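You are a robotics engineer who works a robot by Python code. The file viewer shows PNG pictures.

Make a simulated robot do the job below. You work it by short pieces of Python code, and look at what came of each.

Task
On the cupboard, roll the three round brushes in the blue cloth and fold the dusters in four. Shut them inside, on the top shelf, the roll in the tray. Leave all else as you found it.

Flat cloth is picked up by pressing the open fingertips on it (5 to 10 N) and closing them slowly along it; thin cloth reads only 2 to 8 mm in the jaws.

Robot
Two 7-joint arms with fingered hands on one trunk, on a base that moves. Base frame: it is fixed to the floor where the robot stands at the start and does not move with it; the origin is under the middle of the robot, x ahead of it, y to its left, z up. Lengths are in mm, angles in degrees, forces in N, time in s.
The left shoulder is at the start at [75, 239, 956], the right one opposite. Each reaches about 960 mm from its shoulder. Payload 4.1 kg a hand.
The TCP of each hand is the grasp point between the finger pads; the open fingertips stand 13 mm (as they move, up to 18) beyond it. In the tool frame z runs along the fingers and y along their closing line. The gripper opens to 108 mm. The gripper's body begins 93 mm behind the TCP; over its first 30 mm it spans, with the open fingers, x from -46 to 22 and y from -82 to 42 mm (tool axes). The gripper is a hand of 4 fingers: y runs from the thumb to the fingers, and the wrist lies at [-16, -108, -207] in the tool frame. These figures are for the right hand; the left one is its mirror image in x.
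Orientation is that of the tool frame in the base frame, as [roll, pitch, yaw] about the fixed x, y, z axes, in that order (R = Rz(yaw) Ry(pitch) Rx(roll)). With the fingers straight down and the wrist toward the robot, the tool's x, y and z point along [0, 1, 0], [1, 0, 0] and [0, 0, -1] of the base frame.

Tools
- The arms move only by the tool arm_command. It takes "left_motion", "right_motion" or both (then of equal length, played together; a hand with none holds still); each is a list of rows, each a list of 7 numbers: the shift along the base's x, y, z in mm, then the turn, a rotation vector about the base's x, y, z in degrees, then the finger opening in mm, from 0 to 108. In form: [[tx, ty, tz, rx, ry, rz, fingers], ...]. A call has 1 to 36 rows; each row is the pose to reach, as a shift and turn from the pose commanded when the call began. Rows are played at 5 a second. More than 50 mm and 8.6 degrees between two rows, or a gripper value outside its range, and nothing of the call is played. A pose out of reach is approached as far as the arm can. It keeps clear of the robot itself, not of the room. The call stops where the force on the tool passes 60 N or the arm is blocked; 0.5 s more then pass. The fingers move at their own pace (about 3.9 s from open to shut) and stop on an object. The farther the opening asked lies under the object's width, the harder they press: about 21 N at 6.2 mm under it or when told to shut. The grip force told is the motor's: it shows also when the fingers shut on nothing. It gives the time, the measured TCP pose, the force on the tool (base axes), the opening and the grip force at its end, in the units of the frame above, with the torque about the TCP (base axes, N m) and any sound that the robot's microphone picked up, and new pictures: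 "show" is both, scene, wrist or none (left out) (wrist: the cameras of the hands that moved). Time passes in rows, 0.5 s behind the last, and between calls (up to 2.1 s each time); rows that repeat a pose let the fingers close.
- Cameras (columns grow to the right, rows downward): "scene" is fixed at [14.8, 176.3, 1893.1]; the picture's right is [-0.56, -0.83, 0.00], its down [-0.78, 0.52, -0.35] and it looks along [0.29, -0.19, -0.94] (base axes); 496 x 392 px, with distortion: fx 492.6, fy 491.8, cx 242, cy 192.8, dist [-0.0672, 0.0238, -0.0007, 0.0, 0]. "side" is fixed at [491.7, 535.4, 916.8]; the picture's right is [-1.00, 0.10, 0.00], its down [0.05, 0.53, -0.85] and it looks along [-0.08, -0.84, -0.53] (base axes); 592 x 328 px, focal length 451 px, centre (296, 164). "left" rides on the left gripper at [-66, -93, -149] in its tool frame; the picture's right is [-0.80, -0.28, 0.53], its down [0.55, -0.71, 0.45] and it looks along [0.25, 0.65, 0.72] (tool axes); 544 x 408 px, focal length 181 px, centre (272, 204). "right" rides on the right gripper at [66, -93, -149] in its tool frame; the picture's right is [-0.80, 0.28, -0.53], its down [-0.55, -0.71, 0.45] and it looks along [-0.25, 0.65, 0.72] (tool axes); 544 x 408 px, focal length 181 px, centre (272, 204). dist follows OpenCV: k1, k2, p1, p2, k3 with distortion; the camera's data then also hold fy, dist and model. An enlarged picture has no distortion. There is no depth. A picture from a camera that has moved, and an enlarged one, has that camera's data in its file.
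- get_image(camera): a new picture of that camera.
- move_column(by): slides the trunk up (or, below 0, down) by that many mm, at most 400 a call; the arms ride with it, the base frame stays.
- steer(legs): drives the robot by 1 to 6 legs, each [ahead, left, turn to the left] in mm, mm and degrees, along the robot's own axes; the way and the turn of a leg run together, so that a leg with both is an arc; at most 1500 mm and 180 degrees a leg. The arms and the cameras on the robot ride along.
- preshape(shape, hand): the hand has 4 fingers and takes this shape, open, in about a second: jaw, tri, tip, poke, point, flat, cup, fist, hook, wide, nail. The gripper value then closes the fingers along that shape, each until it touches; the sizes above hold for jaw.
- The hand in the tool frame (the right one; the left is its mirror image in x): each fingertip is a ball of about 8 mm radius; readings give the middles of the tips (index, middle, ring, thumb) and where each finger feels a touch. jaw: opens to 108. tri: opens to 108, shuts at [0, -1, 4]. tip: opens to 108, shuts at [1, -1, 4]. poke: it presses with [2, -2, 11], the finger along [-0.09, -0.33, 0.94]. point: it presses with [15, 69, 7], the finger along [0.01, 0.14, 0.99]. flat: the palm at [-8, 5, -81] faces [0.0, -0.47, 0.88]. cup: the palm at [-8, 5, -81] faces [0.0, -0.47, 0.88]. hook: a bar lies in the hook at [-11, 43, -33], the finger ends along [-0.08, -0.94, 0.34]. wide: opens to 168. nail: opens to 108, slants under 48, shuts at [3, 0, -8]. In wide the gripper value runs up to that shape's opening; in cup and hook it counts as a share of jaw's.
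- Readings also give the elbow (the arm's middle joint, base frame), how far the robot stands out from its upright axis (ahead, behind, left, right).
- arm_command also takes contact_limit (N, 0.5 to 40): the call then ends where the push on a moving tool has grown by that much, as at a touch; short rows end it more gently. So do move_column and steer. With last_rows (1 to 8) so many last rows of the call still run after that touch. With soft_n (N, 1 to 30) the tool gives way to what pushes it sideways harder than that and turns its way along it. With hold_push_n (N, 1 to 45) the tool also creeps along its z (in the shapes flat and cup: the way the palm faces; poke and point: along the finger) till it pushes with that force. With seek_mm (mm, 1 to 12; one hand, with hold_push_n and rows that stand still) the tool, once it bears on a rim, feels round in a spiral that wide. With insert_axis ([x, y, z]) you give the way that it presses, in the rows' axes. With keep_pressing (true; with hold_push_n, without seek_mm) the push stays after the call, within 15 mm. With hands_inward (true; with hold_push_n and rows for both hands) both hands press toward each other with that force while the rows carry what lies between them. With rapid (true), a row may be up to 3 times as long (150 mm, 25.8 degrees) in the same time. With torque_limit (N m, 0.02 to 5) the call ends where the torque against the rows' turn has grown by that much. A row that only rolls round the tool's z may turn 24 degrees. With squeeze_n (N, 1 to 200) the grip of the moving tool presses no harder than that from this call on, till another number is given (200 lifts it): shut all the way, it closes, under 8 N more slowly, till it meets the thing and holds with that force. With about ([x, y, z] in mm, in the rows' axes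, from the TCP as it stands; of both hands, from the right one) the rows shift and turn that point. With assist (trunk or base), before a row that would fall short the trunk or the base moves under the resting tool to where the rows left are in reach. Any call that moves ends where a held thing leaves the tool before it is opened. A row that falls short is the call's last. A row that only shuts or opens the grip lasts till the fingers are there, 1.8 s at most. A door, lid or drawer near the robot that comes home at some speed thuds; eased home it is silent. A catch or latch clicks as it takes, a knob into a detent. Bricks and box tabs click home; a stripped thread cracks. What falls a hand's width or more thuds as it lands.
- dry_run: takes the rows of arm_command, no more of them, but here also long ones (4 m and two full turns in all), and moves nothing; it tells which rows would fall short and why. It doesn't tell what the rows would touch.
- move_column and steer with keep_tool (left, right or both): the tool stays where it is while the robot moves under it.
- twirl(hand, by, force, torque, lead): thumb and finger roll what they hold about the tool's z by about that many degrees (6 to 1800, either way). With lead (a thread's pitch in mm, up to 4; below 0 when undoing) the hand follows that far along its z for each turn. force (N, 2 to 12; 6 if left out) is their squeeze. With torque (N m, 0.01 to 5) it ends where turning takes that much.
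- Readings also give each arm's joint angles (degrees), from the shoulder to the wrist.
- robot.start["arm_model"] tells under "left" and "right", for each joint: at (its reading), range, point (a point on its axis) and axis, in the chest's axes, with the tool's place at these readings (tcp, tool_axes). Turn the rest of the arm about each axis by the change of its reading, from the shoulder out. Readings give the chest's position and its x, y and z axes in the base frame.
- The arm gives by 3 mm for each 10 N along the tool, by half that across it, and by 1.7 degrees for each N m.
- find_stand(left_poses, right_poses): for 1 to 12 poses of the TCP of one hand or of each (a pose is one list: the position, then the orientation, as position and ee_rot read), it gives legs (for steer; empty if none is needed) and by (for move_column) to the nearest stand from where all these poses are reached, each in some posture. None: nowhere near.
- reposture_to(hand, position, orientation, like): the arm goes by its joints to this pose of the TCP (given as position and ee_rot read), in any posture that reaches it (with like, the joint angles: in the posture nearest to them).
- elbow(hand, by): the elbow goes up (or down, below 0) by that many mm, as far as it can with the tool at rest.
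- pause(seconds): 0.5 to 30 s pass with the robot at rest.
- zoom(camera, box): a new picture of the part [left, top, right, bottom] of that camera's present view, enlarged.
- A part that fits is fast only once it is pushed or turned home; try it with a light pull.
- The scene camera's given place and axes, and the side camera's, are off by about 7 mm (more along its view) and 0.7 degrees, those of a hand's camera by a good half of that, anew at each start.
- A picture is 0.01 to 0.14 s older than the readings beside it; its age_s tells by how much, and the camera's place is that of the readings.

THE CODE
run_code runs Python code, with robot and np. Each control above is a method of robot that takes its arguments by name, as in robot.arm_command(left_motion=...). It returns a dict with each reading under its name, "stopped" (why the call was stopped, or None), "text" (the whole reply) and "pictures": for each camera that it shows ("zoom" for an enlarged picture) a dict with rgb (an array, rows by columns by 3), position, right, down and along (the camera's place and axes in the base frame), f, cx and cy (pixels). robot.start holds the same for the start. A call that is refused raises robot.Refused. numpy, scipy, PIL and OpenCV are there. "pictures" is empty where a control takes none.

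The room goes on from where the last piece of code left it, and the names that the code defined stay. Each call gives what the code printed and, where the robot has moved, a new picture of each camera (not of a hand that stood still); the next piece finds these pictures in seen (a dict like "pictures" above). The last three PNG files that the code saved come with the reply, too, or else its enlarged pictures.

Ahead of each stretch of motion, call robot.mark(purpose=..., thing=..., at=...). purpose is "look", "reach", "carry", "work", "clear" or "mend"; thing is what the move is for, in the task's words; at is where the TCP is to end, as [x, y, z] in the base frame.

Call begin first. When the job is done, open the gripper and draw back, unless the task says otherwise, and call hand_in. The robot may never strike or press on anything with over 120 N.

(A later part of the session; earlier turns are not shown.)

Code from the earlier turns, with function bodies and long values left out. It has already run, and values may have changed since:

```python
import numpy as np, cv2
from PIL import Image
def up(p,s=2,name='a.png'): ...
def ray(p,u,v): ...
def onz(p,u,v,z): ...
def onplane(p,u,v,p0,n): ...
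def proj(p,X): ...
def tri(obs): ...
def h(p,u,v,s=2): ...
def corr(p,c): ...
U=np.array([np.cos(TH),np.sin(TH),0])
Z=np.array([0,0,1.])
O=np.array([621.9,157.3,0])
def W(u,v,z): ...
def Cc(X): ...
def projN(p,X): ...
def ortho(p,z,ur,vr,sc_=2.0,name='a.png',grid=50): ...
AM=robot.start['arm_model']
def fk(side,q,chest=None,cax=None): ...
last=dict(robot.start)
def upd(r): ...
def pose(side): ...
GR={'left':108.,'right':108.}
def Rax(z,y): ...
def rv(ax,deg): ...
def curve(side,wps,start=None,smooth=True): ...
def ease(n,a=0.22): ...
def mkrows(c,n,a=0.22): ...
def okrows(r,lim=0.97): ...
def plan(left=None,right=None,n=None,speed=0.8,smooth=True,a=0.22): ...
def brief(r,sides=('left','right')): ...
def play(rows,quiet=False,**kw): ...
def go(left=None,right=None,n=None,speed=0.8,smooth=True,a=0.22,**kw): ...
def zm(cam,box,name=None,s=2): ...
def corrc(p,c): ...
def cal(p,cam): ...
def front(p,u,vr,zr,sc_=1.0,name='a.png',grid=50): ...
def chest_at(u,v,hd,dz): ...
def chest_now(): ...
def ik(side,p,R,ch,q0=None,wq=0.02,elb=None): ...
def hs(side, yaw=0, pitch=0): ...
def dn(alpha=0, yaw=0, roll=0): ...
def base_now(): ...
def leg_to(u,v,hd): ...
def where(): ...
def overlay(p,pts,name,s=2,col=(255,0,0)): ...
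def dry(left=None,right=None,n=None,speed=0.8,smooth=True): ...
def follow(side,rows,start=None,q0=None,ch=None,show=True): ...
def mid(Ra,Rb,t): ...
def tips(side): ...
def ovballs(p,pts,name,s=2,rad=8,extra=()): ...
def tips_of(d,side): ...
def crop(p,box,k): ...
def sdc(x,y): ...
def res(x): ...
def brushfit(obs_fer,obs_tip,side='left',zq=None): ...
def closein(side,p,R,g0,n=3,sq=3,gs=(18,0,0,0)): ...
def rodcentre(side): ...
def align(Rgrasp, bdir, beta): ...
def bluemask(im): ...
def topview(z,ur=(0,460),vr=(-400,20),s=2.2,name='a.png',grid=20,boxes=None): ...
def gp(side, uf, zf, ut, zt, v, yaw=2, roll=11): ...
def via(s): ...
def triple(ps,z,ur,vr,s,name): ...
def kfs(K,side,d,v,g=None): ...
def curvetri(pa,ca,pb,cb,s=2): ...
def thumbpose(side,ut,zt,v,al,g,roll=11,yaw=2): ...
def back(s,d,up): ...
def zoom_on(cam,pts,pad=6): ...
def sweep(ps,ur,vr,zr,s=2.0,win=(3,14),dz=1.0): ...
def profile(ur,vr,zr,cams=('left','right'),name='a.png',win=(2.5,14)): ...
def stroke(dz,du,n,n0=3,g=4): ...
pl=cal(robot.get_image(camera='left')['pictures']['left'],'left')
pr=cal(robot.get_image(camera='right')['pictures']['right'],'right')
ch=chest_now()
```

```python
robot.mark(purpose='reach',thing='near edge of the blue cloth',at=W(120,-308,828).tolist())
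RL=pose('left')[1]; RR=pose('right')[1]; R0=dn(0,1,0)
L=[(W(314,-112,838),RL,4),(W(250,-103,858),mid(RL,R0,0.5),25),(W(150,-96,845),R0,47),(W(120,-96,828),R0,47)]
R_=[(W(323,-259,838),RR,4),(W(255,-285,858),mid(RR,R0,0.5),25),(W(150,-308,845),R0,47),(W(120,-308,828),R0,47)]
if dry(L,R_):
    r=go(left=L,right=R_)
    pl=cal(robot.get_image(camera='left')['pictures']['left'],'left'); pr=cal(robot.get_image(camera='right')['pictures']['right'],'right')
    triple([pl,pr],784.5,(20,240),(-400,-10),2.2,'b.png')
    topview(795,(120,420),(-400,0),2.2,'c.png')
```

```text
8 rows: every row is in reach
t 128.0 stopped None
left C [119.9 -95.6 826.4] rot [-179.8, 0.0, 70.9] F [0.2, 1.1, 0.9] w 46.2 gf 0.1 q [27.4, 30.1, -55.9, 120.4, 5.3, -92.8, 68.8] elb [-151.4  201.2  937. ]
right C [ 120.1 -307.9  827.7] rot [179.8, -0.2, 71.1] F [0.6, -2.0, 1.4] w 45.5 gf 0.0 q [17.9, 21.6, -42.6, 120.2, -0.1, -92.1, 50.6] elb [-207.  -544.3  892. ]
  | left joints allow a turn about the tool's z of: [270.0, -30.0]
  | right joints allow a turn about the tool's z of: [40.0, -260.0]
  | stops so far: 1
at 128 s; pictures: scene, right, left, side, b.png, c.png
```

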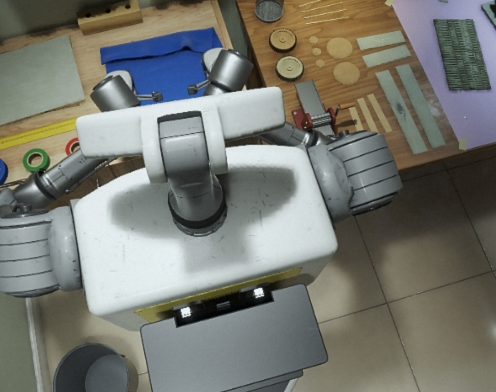

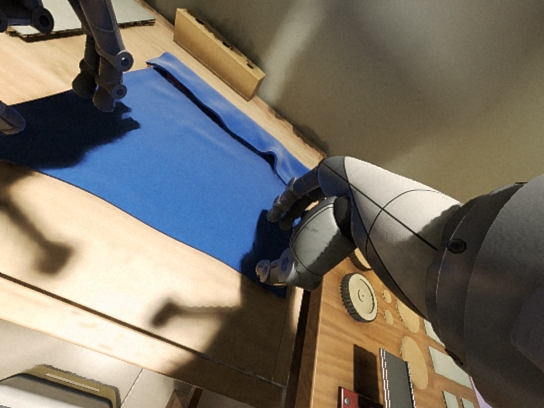

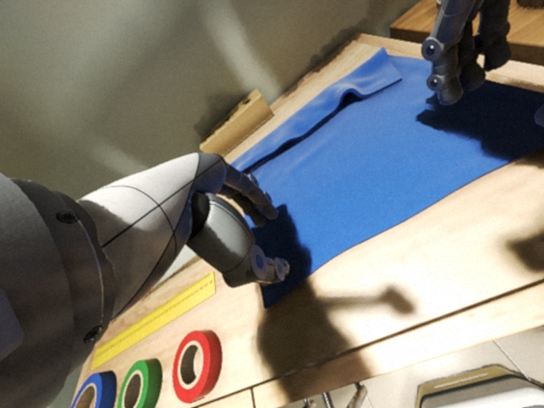

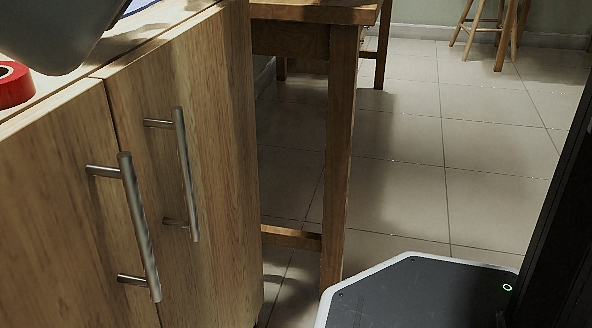

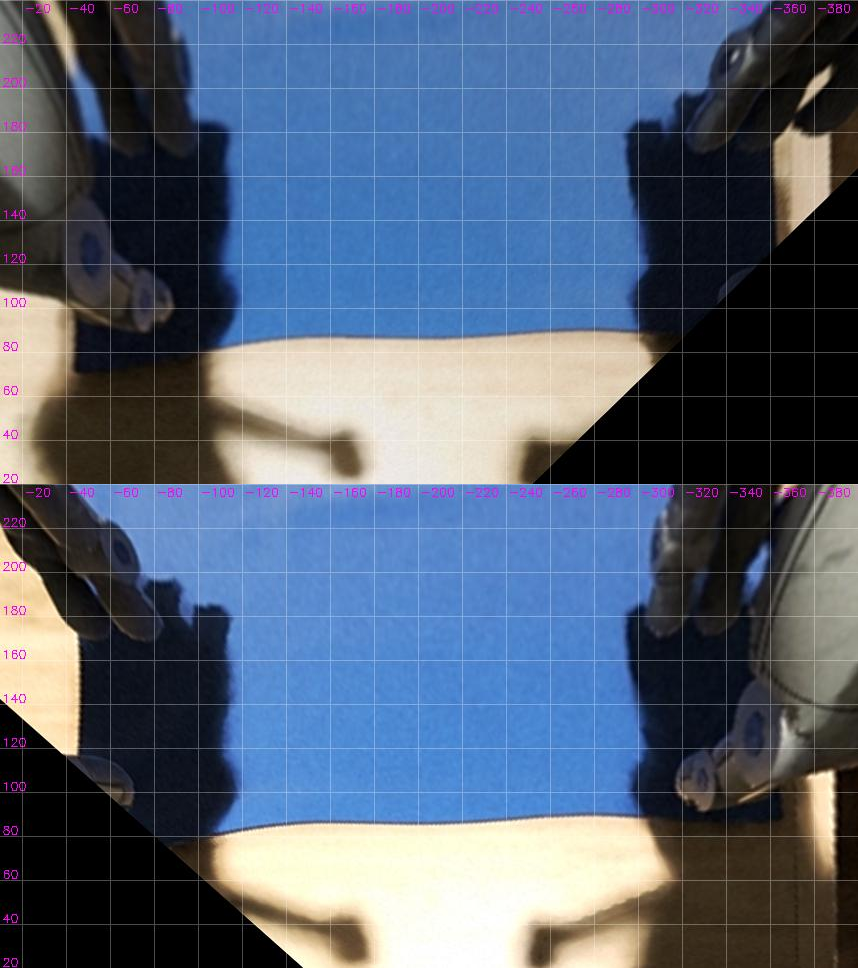

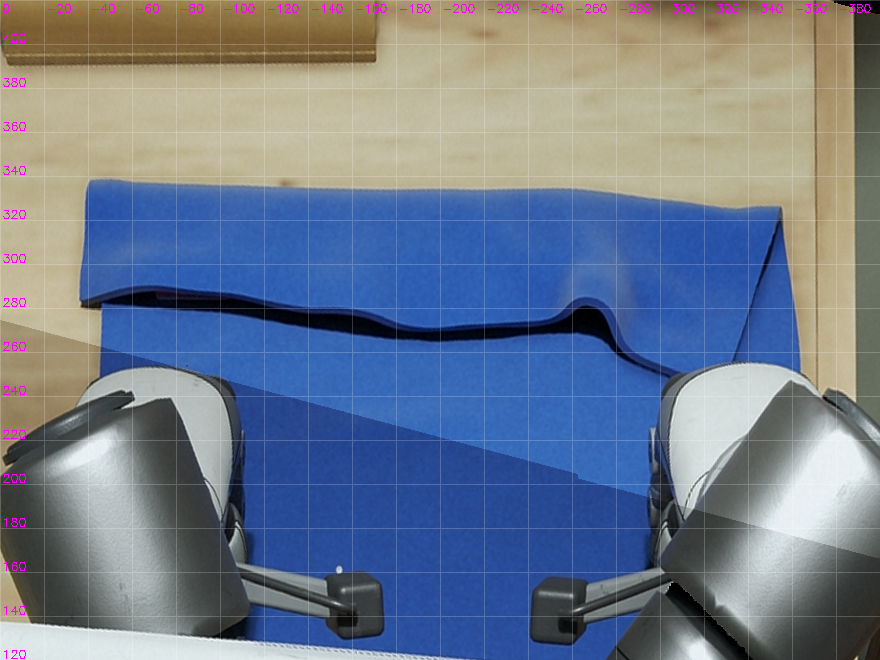

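```python
a=zm('left',(220,40,410,182),None); b=zm('right',(135,45,335,195),None)
def gam(p,g=0.55): return (255*(p['rgb']/255.)**g).astype(np.uint8)
Image.fromarray(cv2.resize(gam(a),None,fx=2,fy=2,interpolation=cv2.INTER_CUBIC)).save('a.png')
Image.fromarray(cv2.resize(gam(b),None,fx=2,fy=2,interpolation=cv2.INTER_CUBIC)).save('b.png')
```

```text
at 128 s; pictures: a.png, b.png
```

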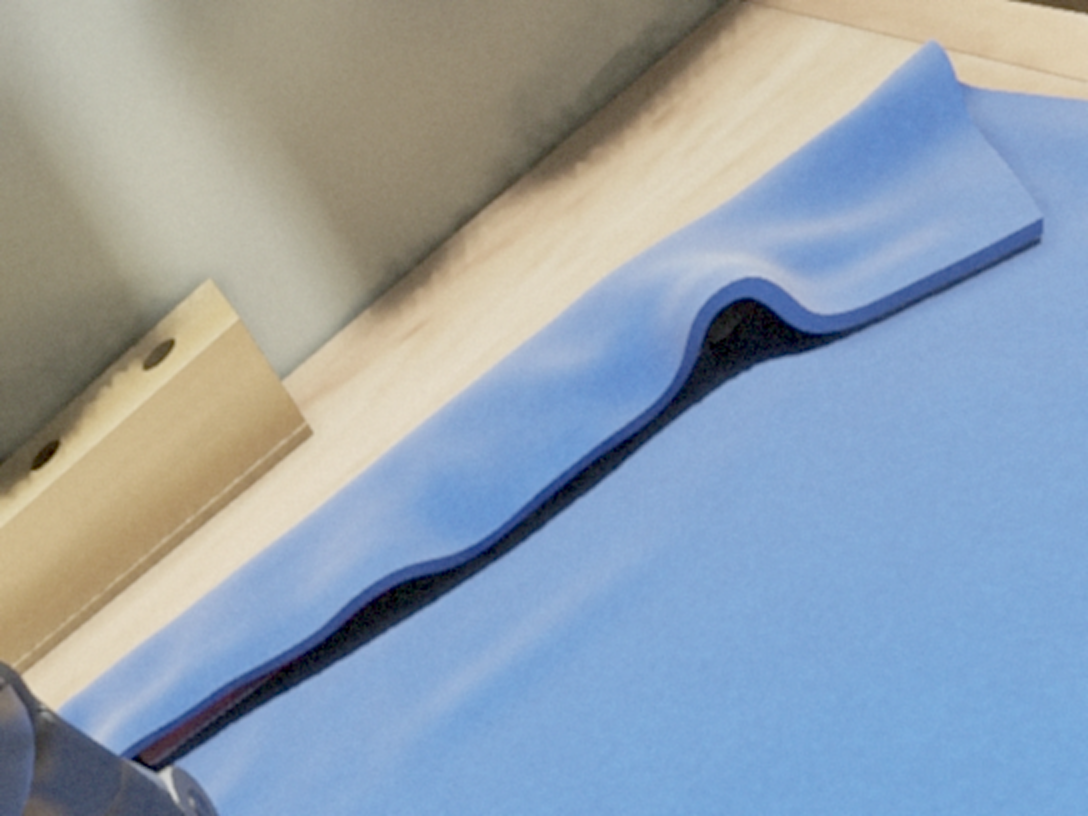

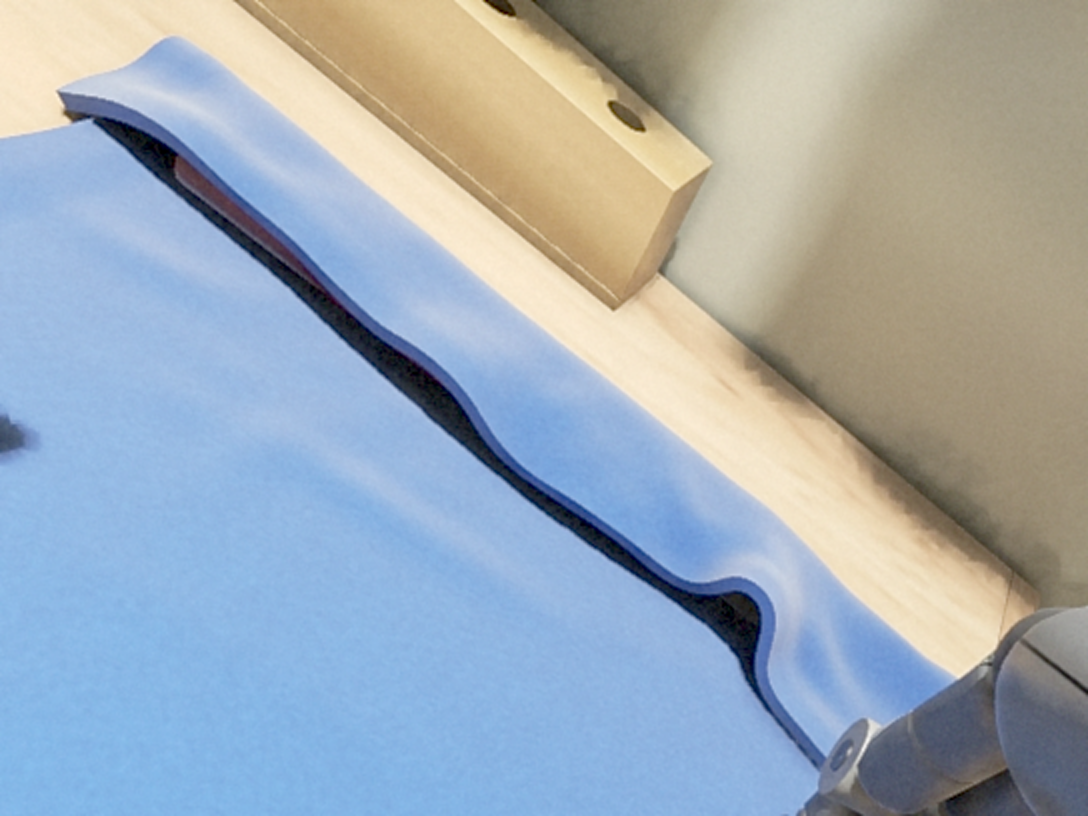

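```python
robot.mark(purpose='reach',thing='near edge of the blue cloth',at=W(102,-308,795).tolist())
r=go(left=[(W(114,-96,798.5),R0,47)],right=[(W(124,-308,798.5),R0,47)],n=3)
def pinchrows(g0,n0=5,step=4,shift=-0.5,d=U,nend=2):
    rows=[np.r_[0,0,0,0,0,0,g0] for i in range(n0)]; g=g0
    while g>0:
        g=max(0,g-step); rows.append(np.r_[d*shift*(g0-max(g,4)),0,0,0,g])
    rows+=[rows[-1]]*nend
    return np.array(rows)
pr_=pinchrows(47,6)
r=play({'left':pr_,'right':pr_},hold_push_n=6.5,squeeze_n=20)
print(last['left_fingertips'],last['right_fingertips'])
a=zm('left',(180,120,544,393),'a.png'); b=zm('right',(0,120,364,393),'b.png')
```

```text
t 129.1 stopped None
left C [114.  -96.7 798.7] rot [179.8, 0.1, 71.4] F [1.1, 0.5, 0.7] w 46.5 gf 0.0 q [25.6, 30.2, -58.2, 118.0, 2.3, -89.3, 70.7] elb [-163.5  202.1  930. ]
right C [ 123.9 -308.3  798.6] rot [180.0, 0.3, 71.1] F [-0.4, -1.0, 1.4] w 46.5 gf 0.0 q [16.6, 21.5, -43.5, 116.1, -1.4, -87.7, 50.8] elb [-215.5 -544.2  889. ]
  | left joints allow a turn about the tool's z of: [270.0, -40.0]
  | right joints allow a turn about the tool's z of: [30.0, -260.0]
  | stops so far: 1
t 133.6 stopped None
left C [ 92.8 -96.3 794.3] rot [179.5, 0.2, 71.5] F [2.0, -1.1, 8.7] w 7.3 gf 19.7 q [23.1, 30.3, -59.2, 120.1, -0.4, -89.9, 71.2] elb [-179.3  204.9  923. ]
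right C [ 102.5 -308.1  793.9] rot [179.7, 0.2, 71.1] F [1.8, 0.4, 7.6] w 10.6 gf 20.1 q [13.8, 21.6, -44.7, 118.4, -3.8, -87.7, 51.3] elb [-234.8 -546.9  883. ]
  | left_mean force: [2.66, -1.48, 7.94]
  | right_mean force: [3.09, -1.29, 7.59]
  | left joints allow a turn about the tool's z of: [320.0, -40.0]
  | right joints allow a turn about the tool's z of: [30.0, -270.0]
  | stops so far: 1
[[-8.8, 12.4, 4.5], [9.0, 11.8, 2.9], [26.7, -4.5, -71.1], [-2.0, -4.3, 1.2]] [[7.8, 12.2, 4.7], [-9.4, 10.8, 2.7], [-27.7, 8.4, -0.3], [1.6, -4.2, -0.1]]
at 134 s; pictures: scene, right, left, side, a.png, b.png
```

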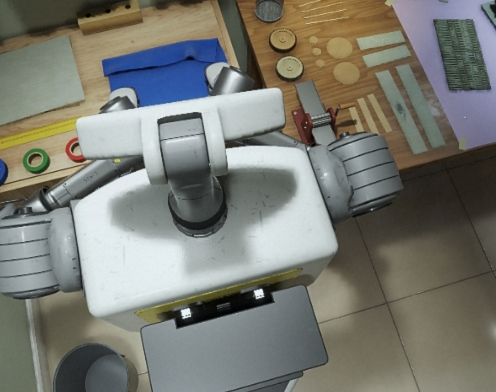

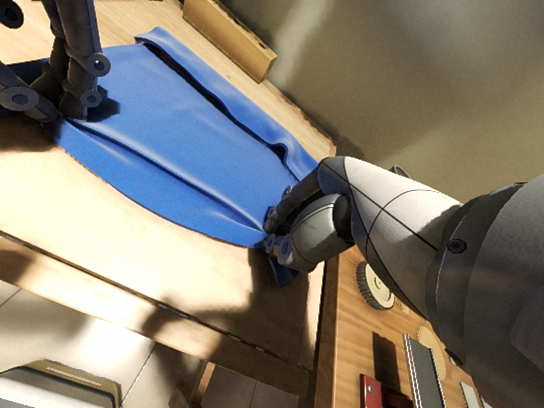

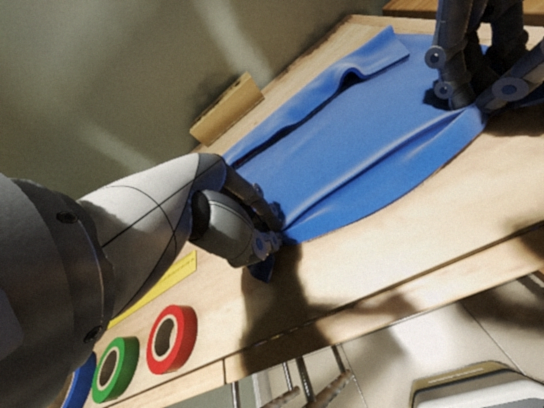

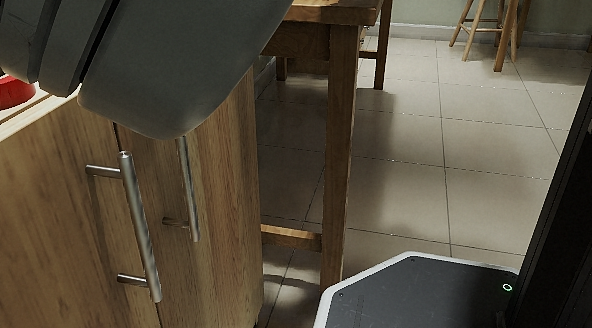

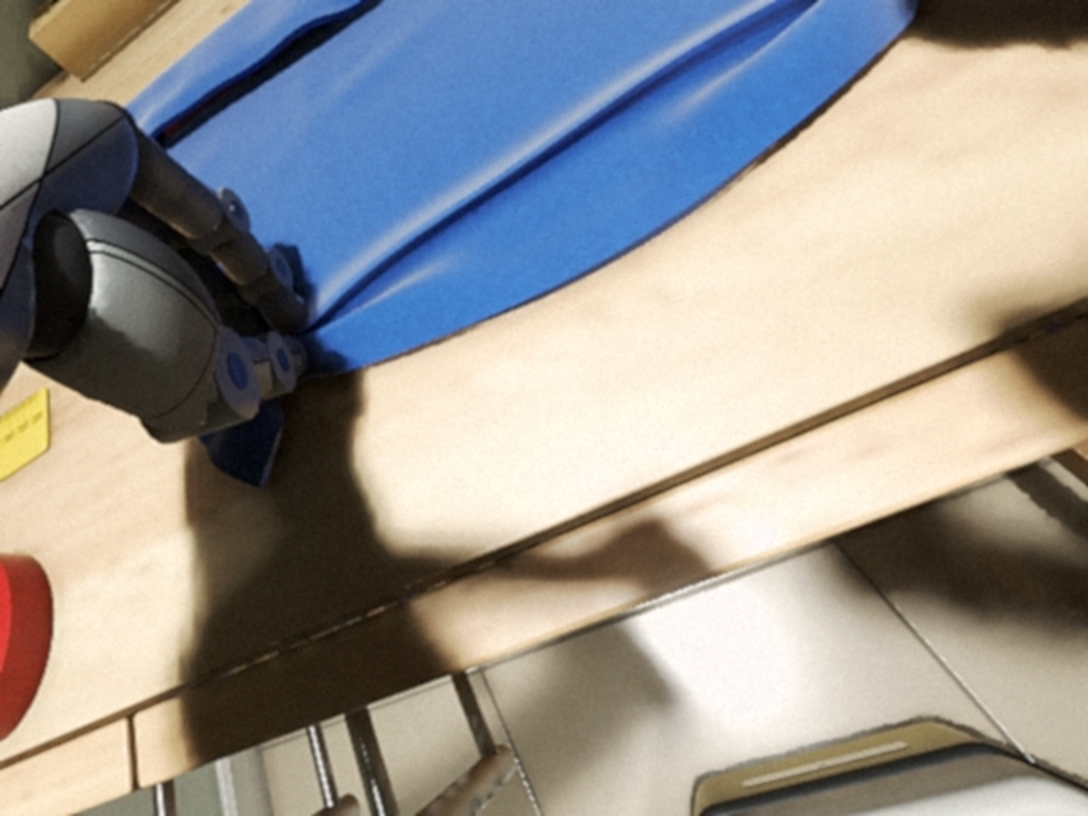

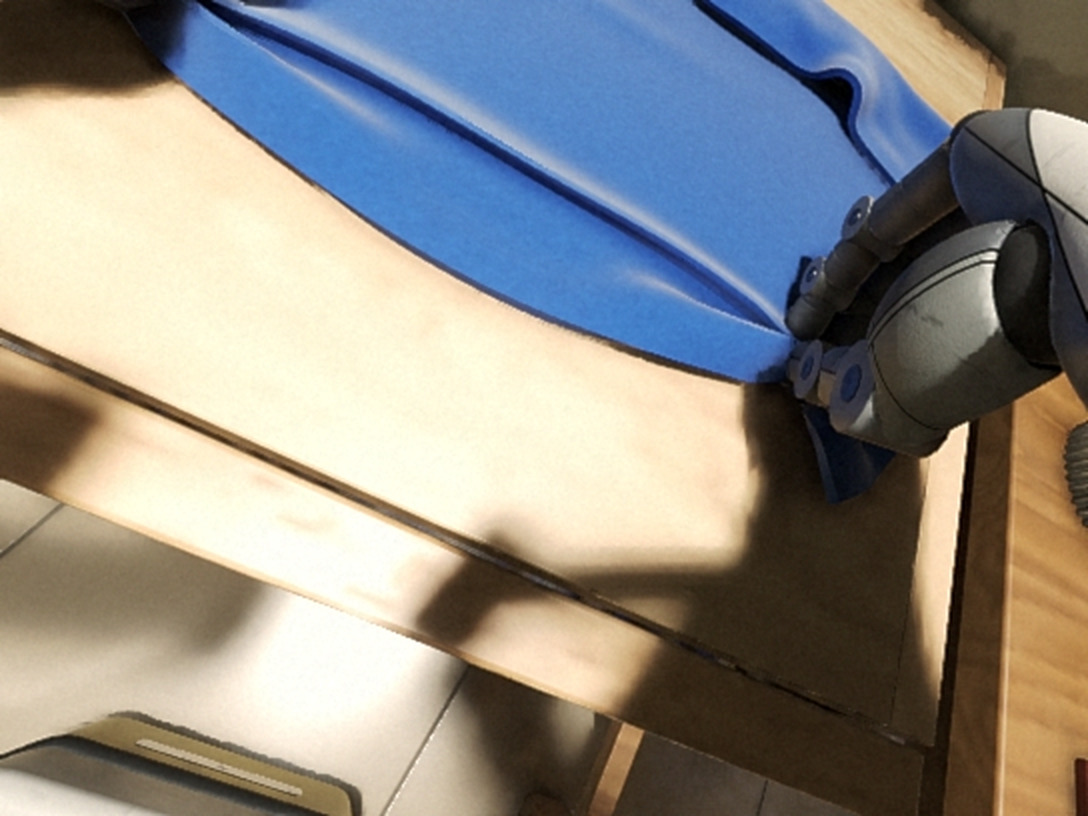

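```python
pl=cal(robot.get_image(camera='left')['pictures']['left'],'left'); pr=cal(robot.get_image(camera='right')['pictures']['right'],'right')
triple([pl,pr],784.5,(0,220),(-400,-10),2.2,'b.png')
topview(795,(120,420),(-400,0),2.2,'c.png')
print([Cc(t).round(1) for t in tips('left')]); print([Cc(t).round(1) for t in tips('right')])
```

```text
[array([ 105.5, -104.8,  789.9]), array([104.4, -87. , 791.5]), array([ 87. , -69.4, 865.3]), array([ 88.6, -98.4, 793.1])]
[array([ 114.6, -300.1,  789.2]), array([ 113.5, -317.3,  791.3]), array([ 111.4, -335.7,  794.3]), array([  98.3, -306.6,  794. ])]
at 134 s; pictures: b.png, c.png
```

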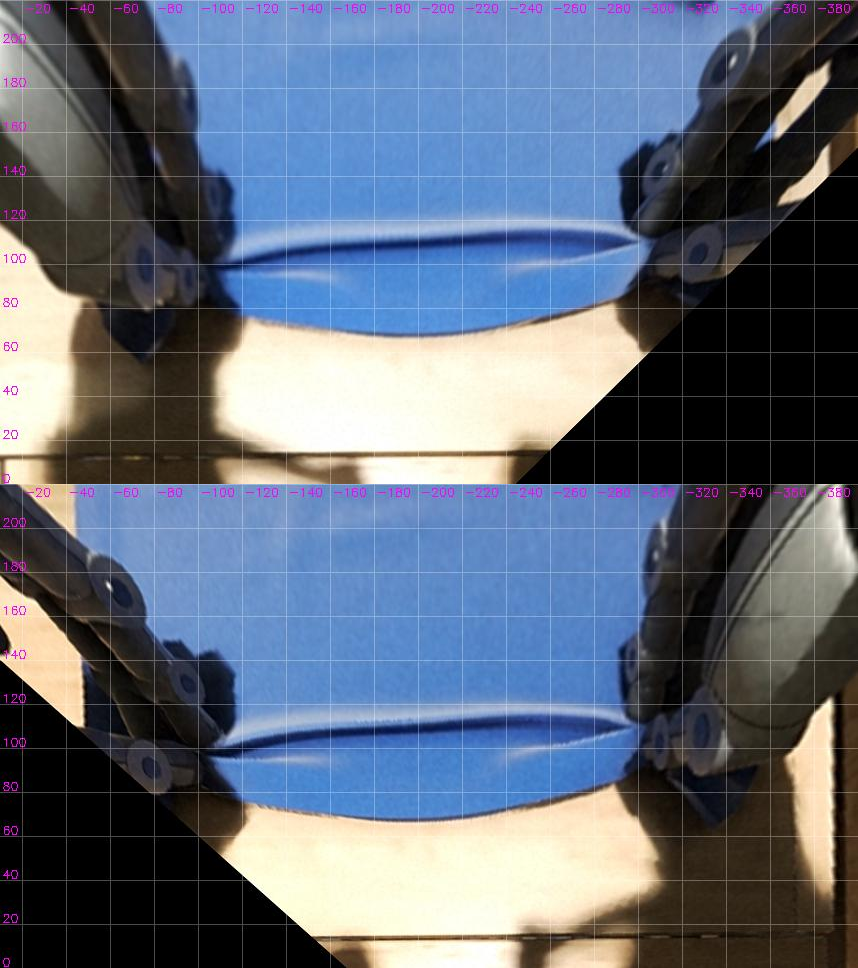

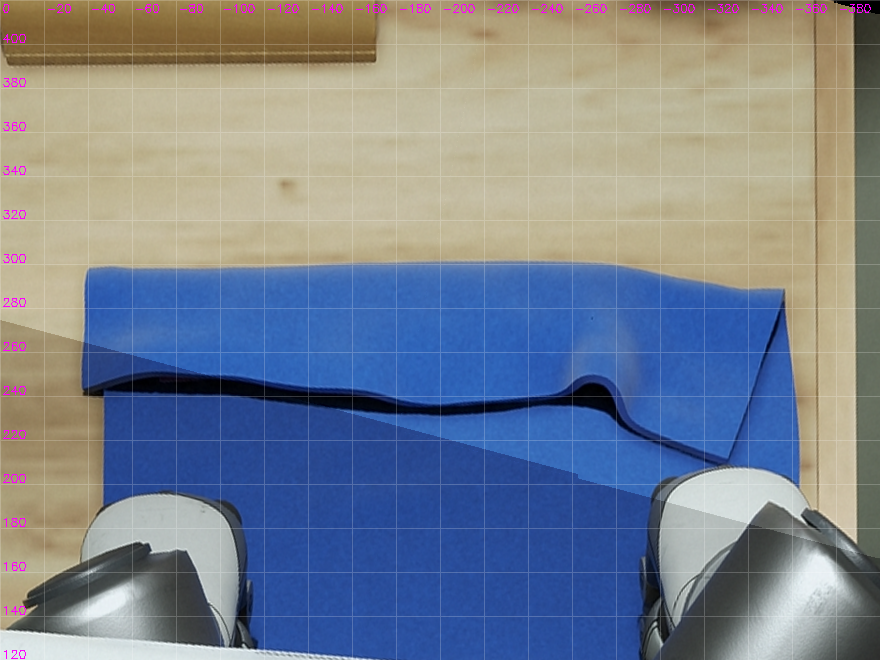

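```python
robot.mark(purpose='work',thing='blue cloth, wrap over the brushes',at=W(322,-308,872).tolist())
def arcpts(ub,Lf):
    out=[]
    for th in (12,30,50,70,90,110,130,150):
        t=np.radians(th); r=11
        tan=np.array([ub-r*np.sin(t),794-r*np.cos(t)]); fr=Lf-r*t
        sl=np.interp(th,[12,30,90,130,150],[0,5,7,4,0])
        out.append(tan+(fr-sl)*np.array([-np.cos(t),np.sin(t)]))
    return out
ways={}
for s,v,ub,Lf in (('left',-96,216,160),('right',-308,218,153)):
    pts=arcpts(ub,Lf); w=[]
    als=[4,8,10,10,8,5,0,-3]
    p,R=pose(s)
    w.append((p-U*18+Z*12,R0,0))
    for (u,z),al in zip(pts,als):
        R=dn(al,1,0); w.append((W(u,v,z)-R.apply([0,4,7]),R,0))
    ways[s]=w; print([Cc(x[0]).round().tolist() for x in w])
rows=plan(ways['left'],ways['right'],n=18)
follow('right',rows['right']); follow('left',rows['left'])
dry(ways['left'],ways['right'],n=18)
```

```text
[[75.0, -96.0, 806.0], [55.0, -96.0, 823.0], [76.0, -96.0, 865.0], [109.0, -96.0, 904.0], [153.0, -96.0, 928.0], [200.0, -96.0, 936.0], [247.0, -96.0, 930.0], [288.0, -96.0, 908.0], [320.0, -96.0, 876.0]]
[[84.0, -308.0, 806.0], [64.0, -308.0, 821.0], [84.0, -308.0, 862.0], [116.0, -308.0, 899.0], [157.0, -308.0, 922.0], [202.0, -308.0, 929.0], [246.0, -308.0, 923.0], [285.0, -308.0, 903.0], [316.0, -308.0, 873.0]]
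   [ 13.  22. -45. 120.  -4. -89.  51.] 0.0 0.0 [-236. -547.  882.] [ -14. -326. 1005.]
   [ 11.  23. -47. 128. -11. -92.  52.] 0.0 0.0 [-253. -553.  879.] [ -58. -327. 1034.]
   [ 18.  22. -43. 129.  -7. -95.  50.] 0.0 0.0 [-202. -545.  894.] [ -28. -327. 1083.]
   [ 27.  21. -38. 121.   1. -95.  48.] 0.0 0.0 [-145. -533.  919.] [  39. -327. 1114.]
   [ 35.  20. -34. 107.   9. -92.  45.] 0.0 0.0 [ -97. -517.  949.] [ 124. -326. 1120.]
   [ 41.  18. -33.  90.  15. -86.  42.] 0.0 0.0 [ -64. -497.  974.] [ 202. -326. 1098.]
   [ 43.  17. -33.  85.  16. -83.  42.] 0.0 0.0 [ -58. -491.  979.] [ 219. -326. 1085.]
   [ 23.  30. -59. 122.  -0. -91.  71.] 0.0 0.0 [-180.  206.  922.] [ -25.  -82. 1006.]
   [ 22.  31. -61. 130.  -7. -97.  72.] 0.0 0.0 [-186.  211.  922.] [ -67.  -82. 1038.]
   [  29.   31.  -57.  130.   -3. -100.   69.] 0.0 0.0 [-141.  202.  943.] [ -34.  -82. 1089.]
   [ 36.  30. -50. 123.   7. -97.  66.] 0.0 0.0 [-97. 191. 972.] [  37.  -82. 1121.]
   [ 43.  28. -47. 108.  16. -91.  62.] 0.0 0.0 [-61. 171. 999.] [ 125.  -82. 1126.]
   [ 48.  25. -46.  91.  23. -83.  57.] 0.0 0.0 [ -36.  143. 1016.] [ 205.  -82. 1102.]
   [ 49.  24. -47.  85.  24. -81.  55.] 0.0 0.0 [ -31.  134. 1019.] [ 223.  -82. 1089.]
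18 rows: every row is in reach
at 134 s; pictures: scene, side
```

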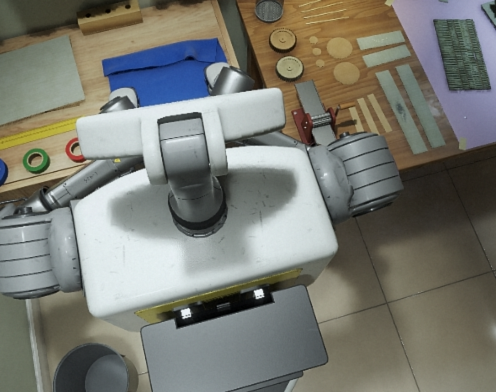

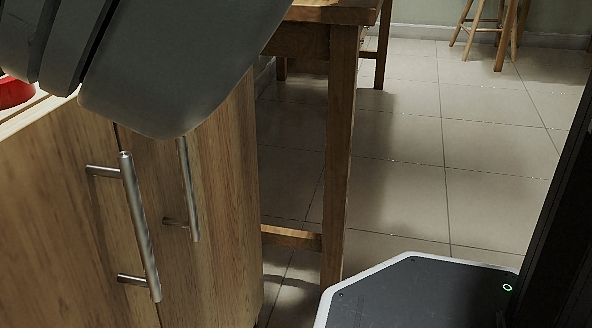

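```python
print(GR, rows['left'][:,6])
r=play(rows)
a=zm('left',(150,120,544,408),'a.png'); b=zm('right',(0,120,394,408),'b.png')
```

```text
{'left': 0.0, 'right': 0.0} [0. 0. 0. 0. 0. 0. 0. 0. 0. 0. 0. 0. 0. 0. 0. 0. 0. 0.]
t 135.6 stopped stopped in row 8 (right hand): the held thing left the tool; the commanded pose is now the measured one
left C [120.5 -96.1 908.3] rot [170.8, 0.0, 70.9] F [0.3, 0.7, 1.2] w 3.3 gf 20.2 q [30.0, 30.4, -55.1, 129.7, -0.9, -99.8, 68.3] elb [-135.9  199.4  948. ]
right C [ 125.4 -308.5  902.1] rot [170.6, 0.4, 71.1] F [-0.4, 1.7, -0.6] w 0.0 gf 6.2 q [20.0, 21.6, -42.3, 128.2, -6.0, -96.2, 49.6] elb [-192.5 -543.3  899. ]
  | left joints allow a turn about the tool's z of: [320.0, -30.0]
  | right joints allow a turn about the tool's z of: [30.0, -320.0]
  | stops so far: 1
  | stopped in row 8 (right hand): the held thing left the tool; the commanded pose is now the measured one
at 136 s; pictures: scene, right, left, side, a.png, b.png
```

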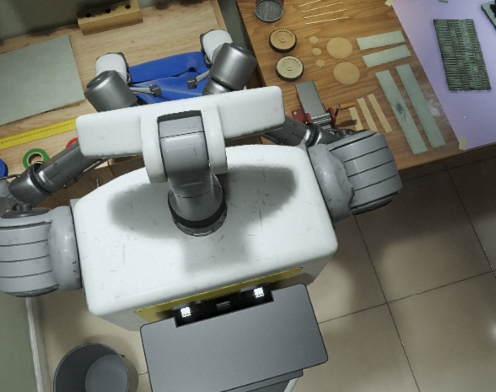

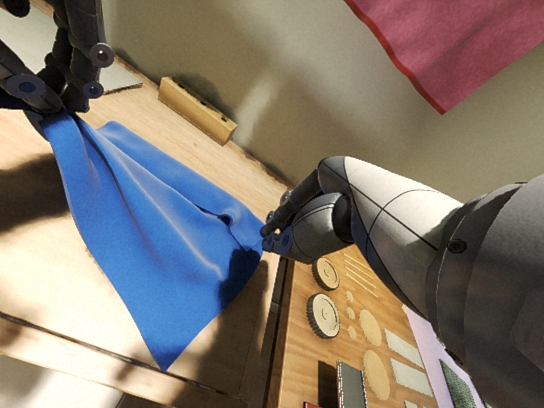

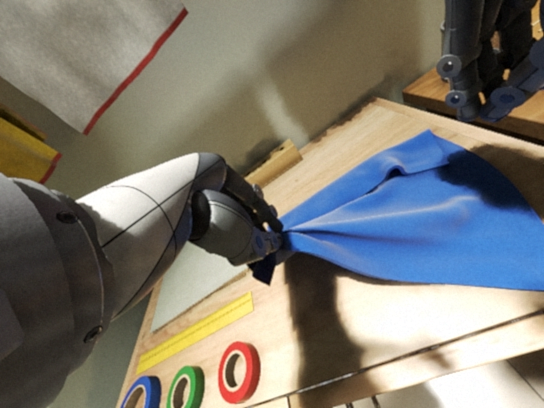

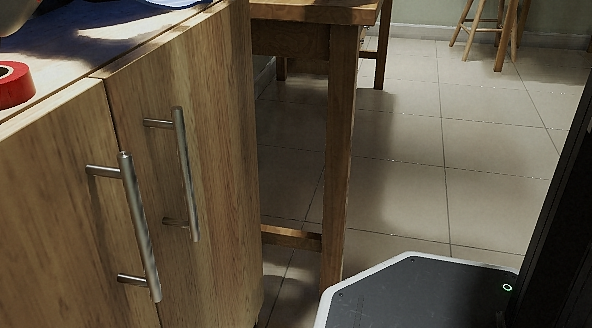

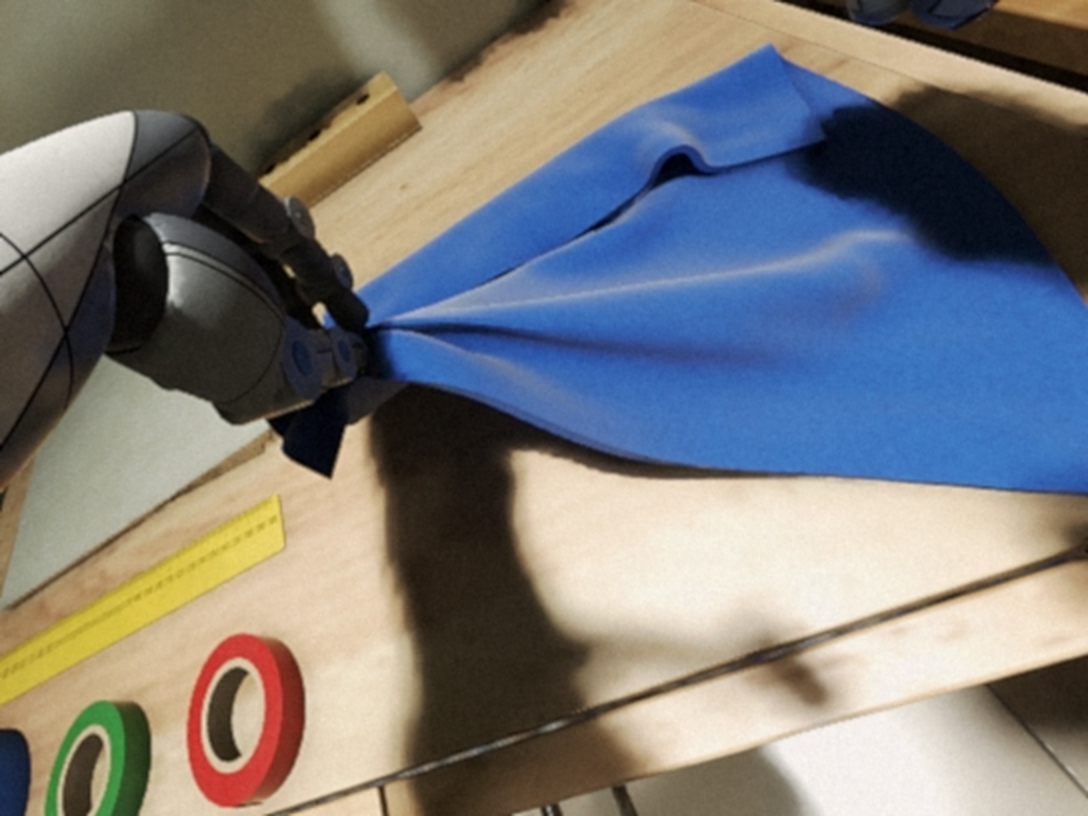

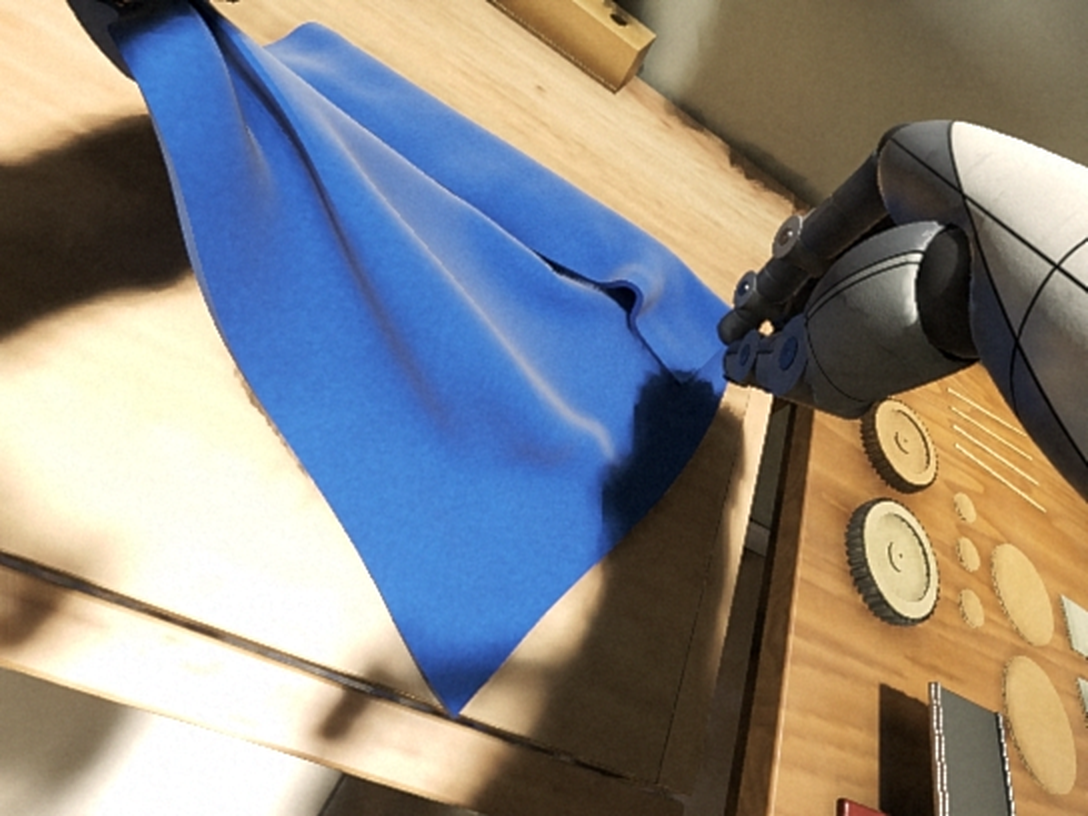

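```python
print(last['text'])
a=zm('right',(0,50,130,170),'a.png')
pl=cal(robot.get_image(camera='left')['pictures']['left'],'left'); pr=cal(robot.get_image(camera='right')['pictures']['right'],'right')
triple([pl,pr],784.5,(-20,290),(-400,-10),1.8,'b.png')
topview(795,(120,420),(-400,0),2.2,'c.png')
```

```text
time_s: 135.6
left_position: [702.5, 25.9, 908.3]
left_ee_rot: [170.8, 0.0, 70.9]
left_wrist_force: [0.3, 0.7, 1.2]
left_wrist_torque: [0.23, -0.05, -0.2]
left_gripper_width: 3.3
left_finger_force: 20.2
left_shape: tri
left_fingertips: [[-9.1, 11.2, 4.4], [9.6, 10.1, 3.4], [26.7, -4.5, -71.1], [-2.0, -3.2, 2.2]]
left_joint angles: [30.0, 30.4, -55.1, 129.7, -0.9, -99.8, 68.3]
left_elbow: [562.0, 391.0, 948.0]
right_position: [634.8, -175.5, 902.1]
right_ee_rot: [170.6, 0.4, 71.1]
right_wrist_force: [-0.4, 1.7, -0.6]
right_wrist_torque: [-0.21, 0.09, -0.23]
right_gripper_width: 0.0
right_finger_force: 6.2
right_shape: jaw
right_fingertips: [[8.9, 8.2, 4.8], [-10.3, 4.2, 3.7], [-27.8, 4.1, 0.0], [1.9, -4.6, 3.7]]
right_joint angles: [20.0, 21.6, -42.3, 128.2, -6.0, -96.2, 49.6]
right_elbow: [256.0, -288.0, 899.0]
left joints allow a turn about the tool's z of: [320.0, -30.0]
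right joints allow a turn about the tool's z of: [30.0, -320.0]
trunk travel left (down, up): [-738.0, 202.0]
robot x, y, heading: [158.5, 119.0, -20.0]
stands out: [590.0, 290.0, 470.0, 430.0]
chest position: [164.6, 119.2, 1231.0]
chest axes: [[0.9394, -0.3428, -0.0043], [0.3428, 0.9394, 0.0], [0.004, -0.0014, 1.0]]
stops so far: 1
stopped in row 8 (right hand): the held thing left the tool; the commanded pose is now the measured one
at 140 s; pictures: a.png, b.png, c.png
```

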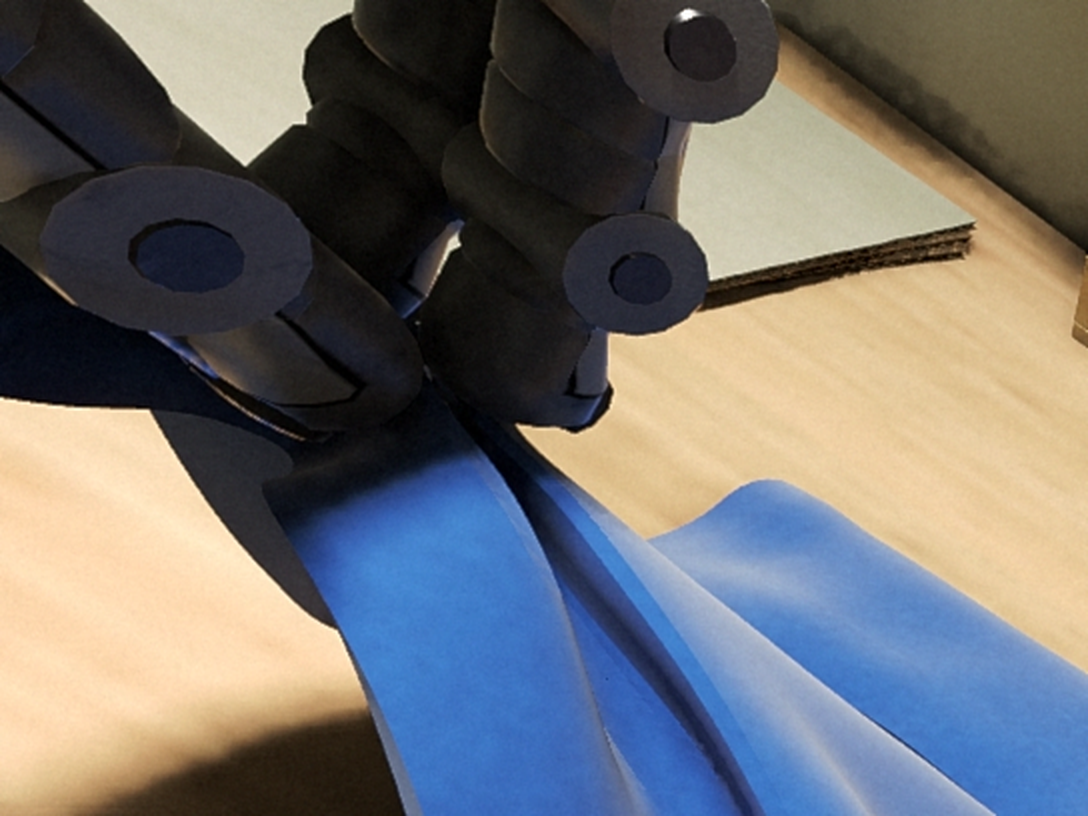

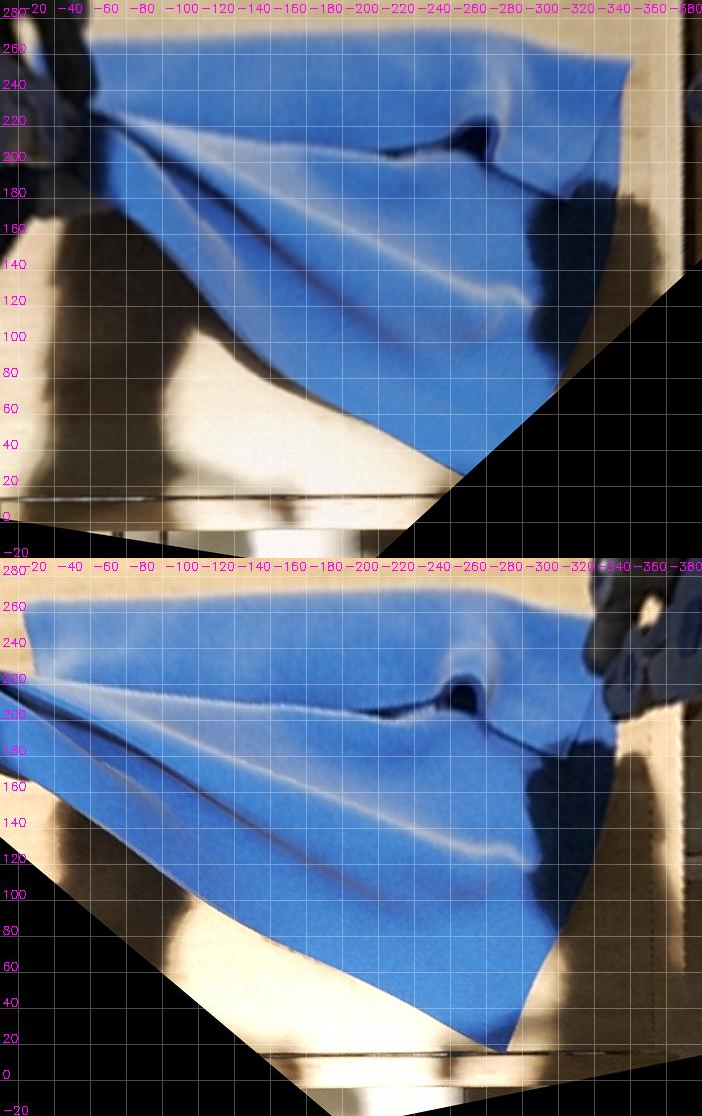

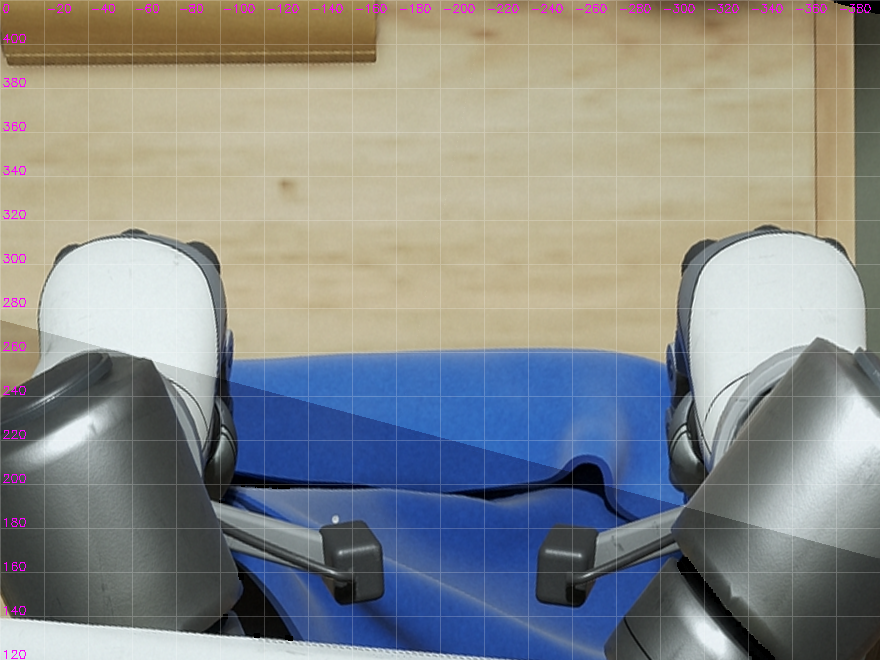

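```python
robot.mark(purpose='mend',thing='near right corner of the blue cloth',at=W(110,-279,795).tolist())
r=upd(robot.preshape(shape='tri',hand='right')); GR['right']=108
yaw=-18; Rr=dn(0,yaw,0); yd=Rr.apply([0,1,0]); g=62
th=W(46,-256,0); c=th+yd*(g/2+8); print(Cc(c),Cc(c+yd*(g/2+8)))
R_=[(c+Z*840,Rr,g),(c+Z*798.5,Rr,g)]
rows=plan(None,R_,n=9); follow('right',rows['right']); dry(None,R_,n=9); print(rows['right'][:,6])
```

```text
[  83.1 -268.1    0. ] [ 120.2 -280.1    0. ]
   [ 20.  20. -43. 128.  -7. -98.  51.] 0.0 0.0 [-191. -533.  895.] [ -20. -316. 1089.]
   [  19.   13.  -47.  124.  -14. -106.   58.] 0.0 0.0 [-202. -488.  880.] [ -32. -270. 1073.]
   [  16.   10.  -48.  117.  -17. -106.   64.] 0.0 0.0 [-220. -469.  870.] [ -25. -250. 1035.]
   [  14.   11.  -49.  114.  -18. -101.   66.] 0.0 0.0 [-233. -475.  867.] [ -25. -250. 1005.]
9 rows: every row is in reach
[104.   96.5  88.6  80.6  72.6  64.7  62.   62.   62. ]
at 141 s; pictures: scene, right, side
```

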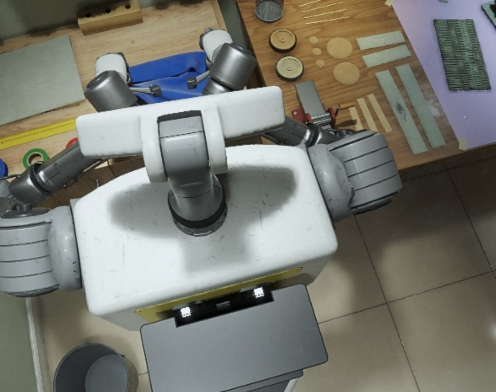

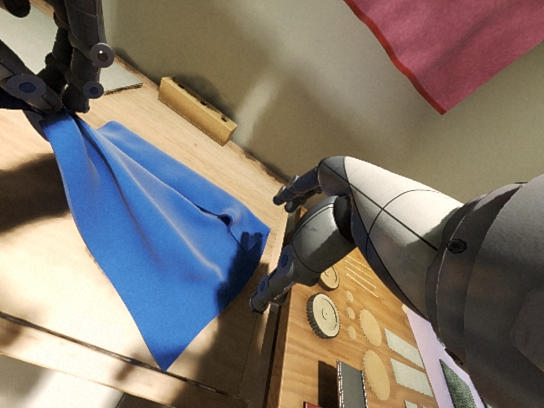

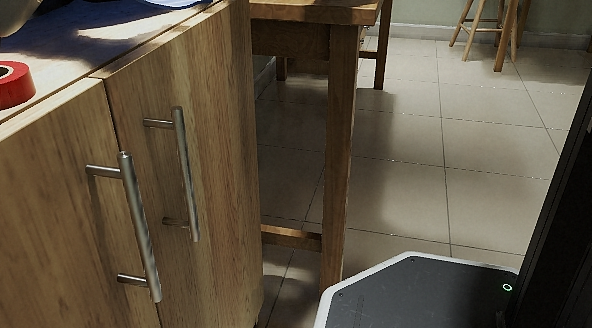

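```python
R_=[(c+W(18,-26,850)-O,dn(3,-5,0),70),(c+Z*818,Rr,g),(c+Z*798.5,Rr,g)]
r=go(None,R_,n=10)
pr_=pinchrows(62,6,3,0.5,yd,3); print(len(pr_))
r=play({'right':pr_},hold_push_n=8,squeeze_n=20)
print(last['right_fingertips'],[Cc(t).round(1) for t in tips('right')])
a=zm('left',(400,130,544,300),'a.png'); b=zm('right',(170,170,340,320),'b.png')
```

```text
t 143.3 stopped None
right C [  82.7 -267.7  798.6] rot [-179.9, 0.0, 52.4] F [0.2, -2.4, 3.3] w 62.4 gf 0.0 q [13.7, 10.4, -48.1, 114.0, -18.0, -100.8, 64.9] elb [-238.3 -472.6  866. ]
  | right joints allow a turn about the tool's z of: [30.0, -260.0]
  | stops so far: 1
30
t 149.8 stopped None
right C [ 110.4 -276.7  794.2] rot [-180.0, -0.1, 52.5] F [0.6, 1.6, 6.7] w 9.9 gf 20.1 q [15.7, 10.8, -45.3, 110.5, -15.6, -97.8, 63.9] elb [-223.7 -474.8  871. ]
  | left_mean force: [2.5, 0.06, 1.05]
  | right_mean force: [-0.15, 1.05, 7.98]
  | right joints allow a turn about the tool's z of: [40.0, -290.0]
  | stops so far: 1
[[8.6, 11.8, 2.6], [-9.4, 10.5, 3.0], [-27.2, -4.8, -71.2], [0.5, -8.3, 2.5]] [array([ 124.2, -272. ,  791.6]), array([ 117.5, -288.8,  791.2]), array([  97.5, -301.2,  865.4]), array([ 102.6, -273.7,  791.7])]
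at 150 s; pictures: scene, right, side, a.png, b.png
```

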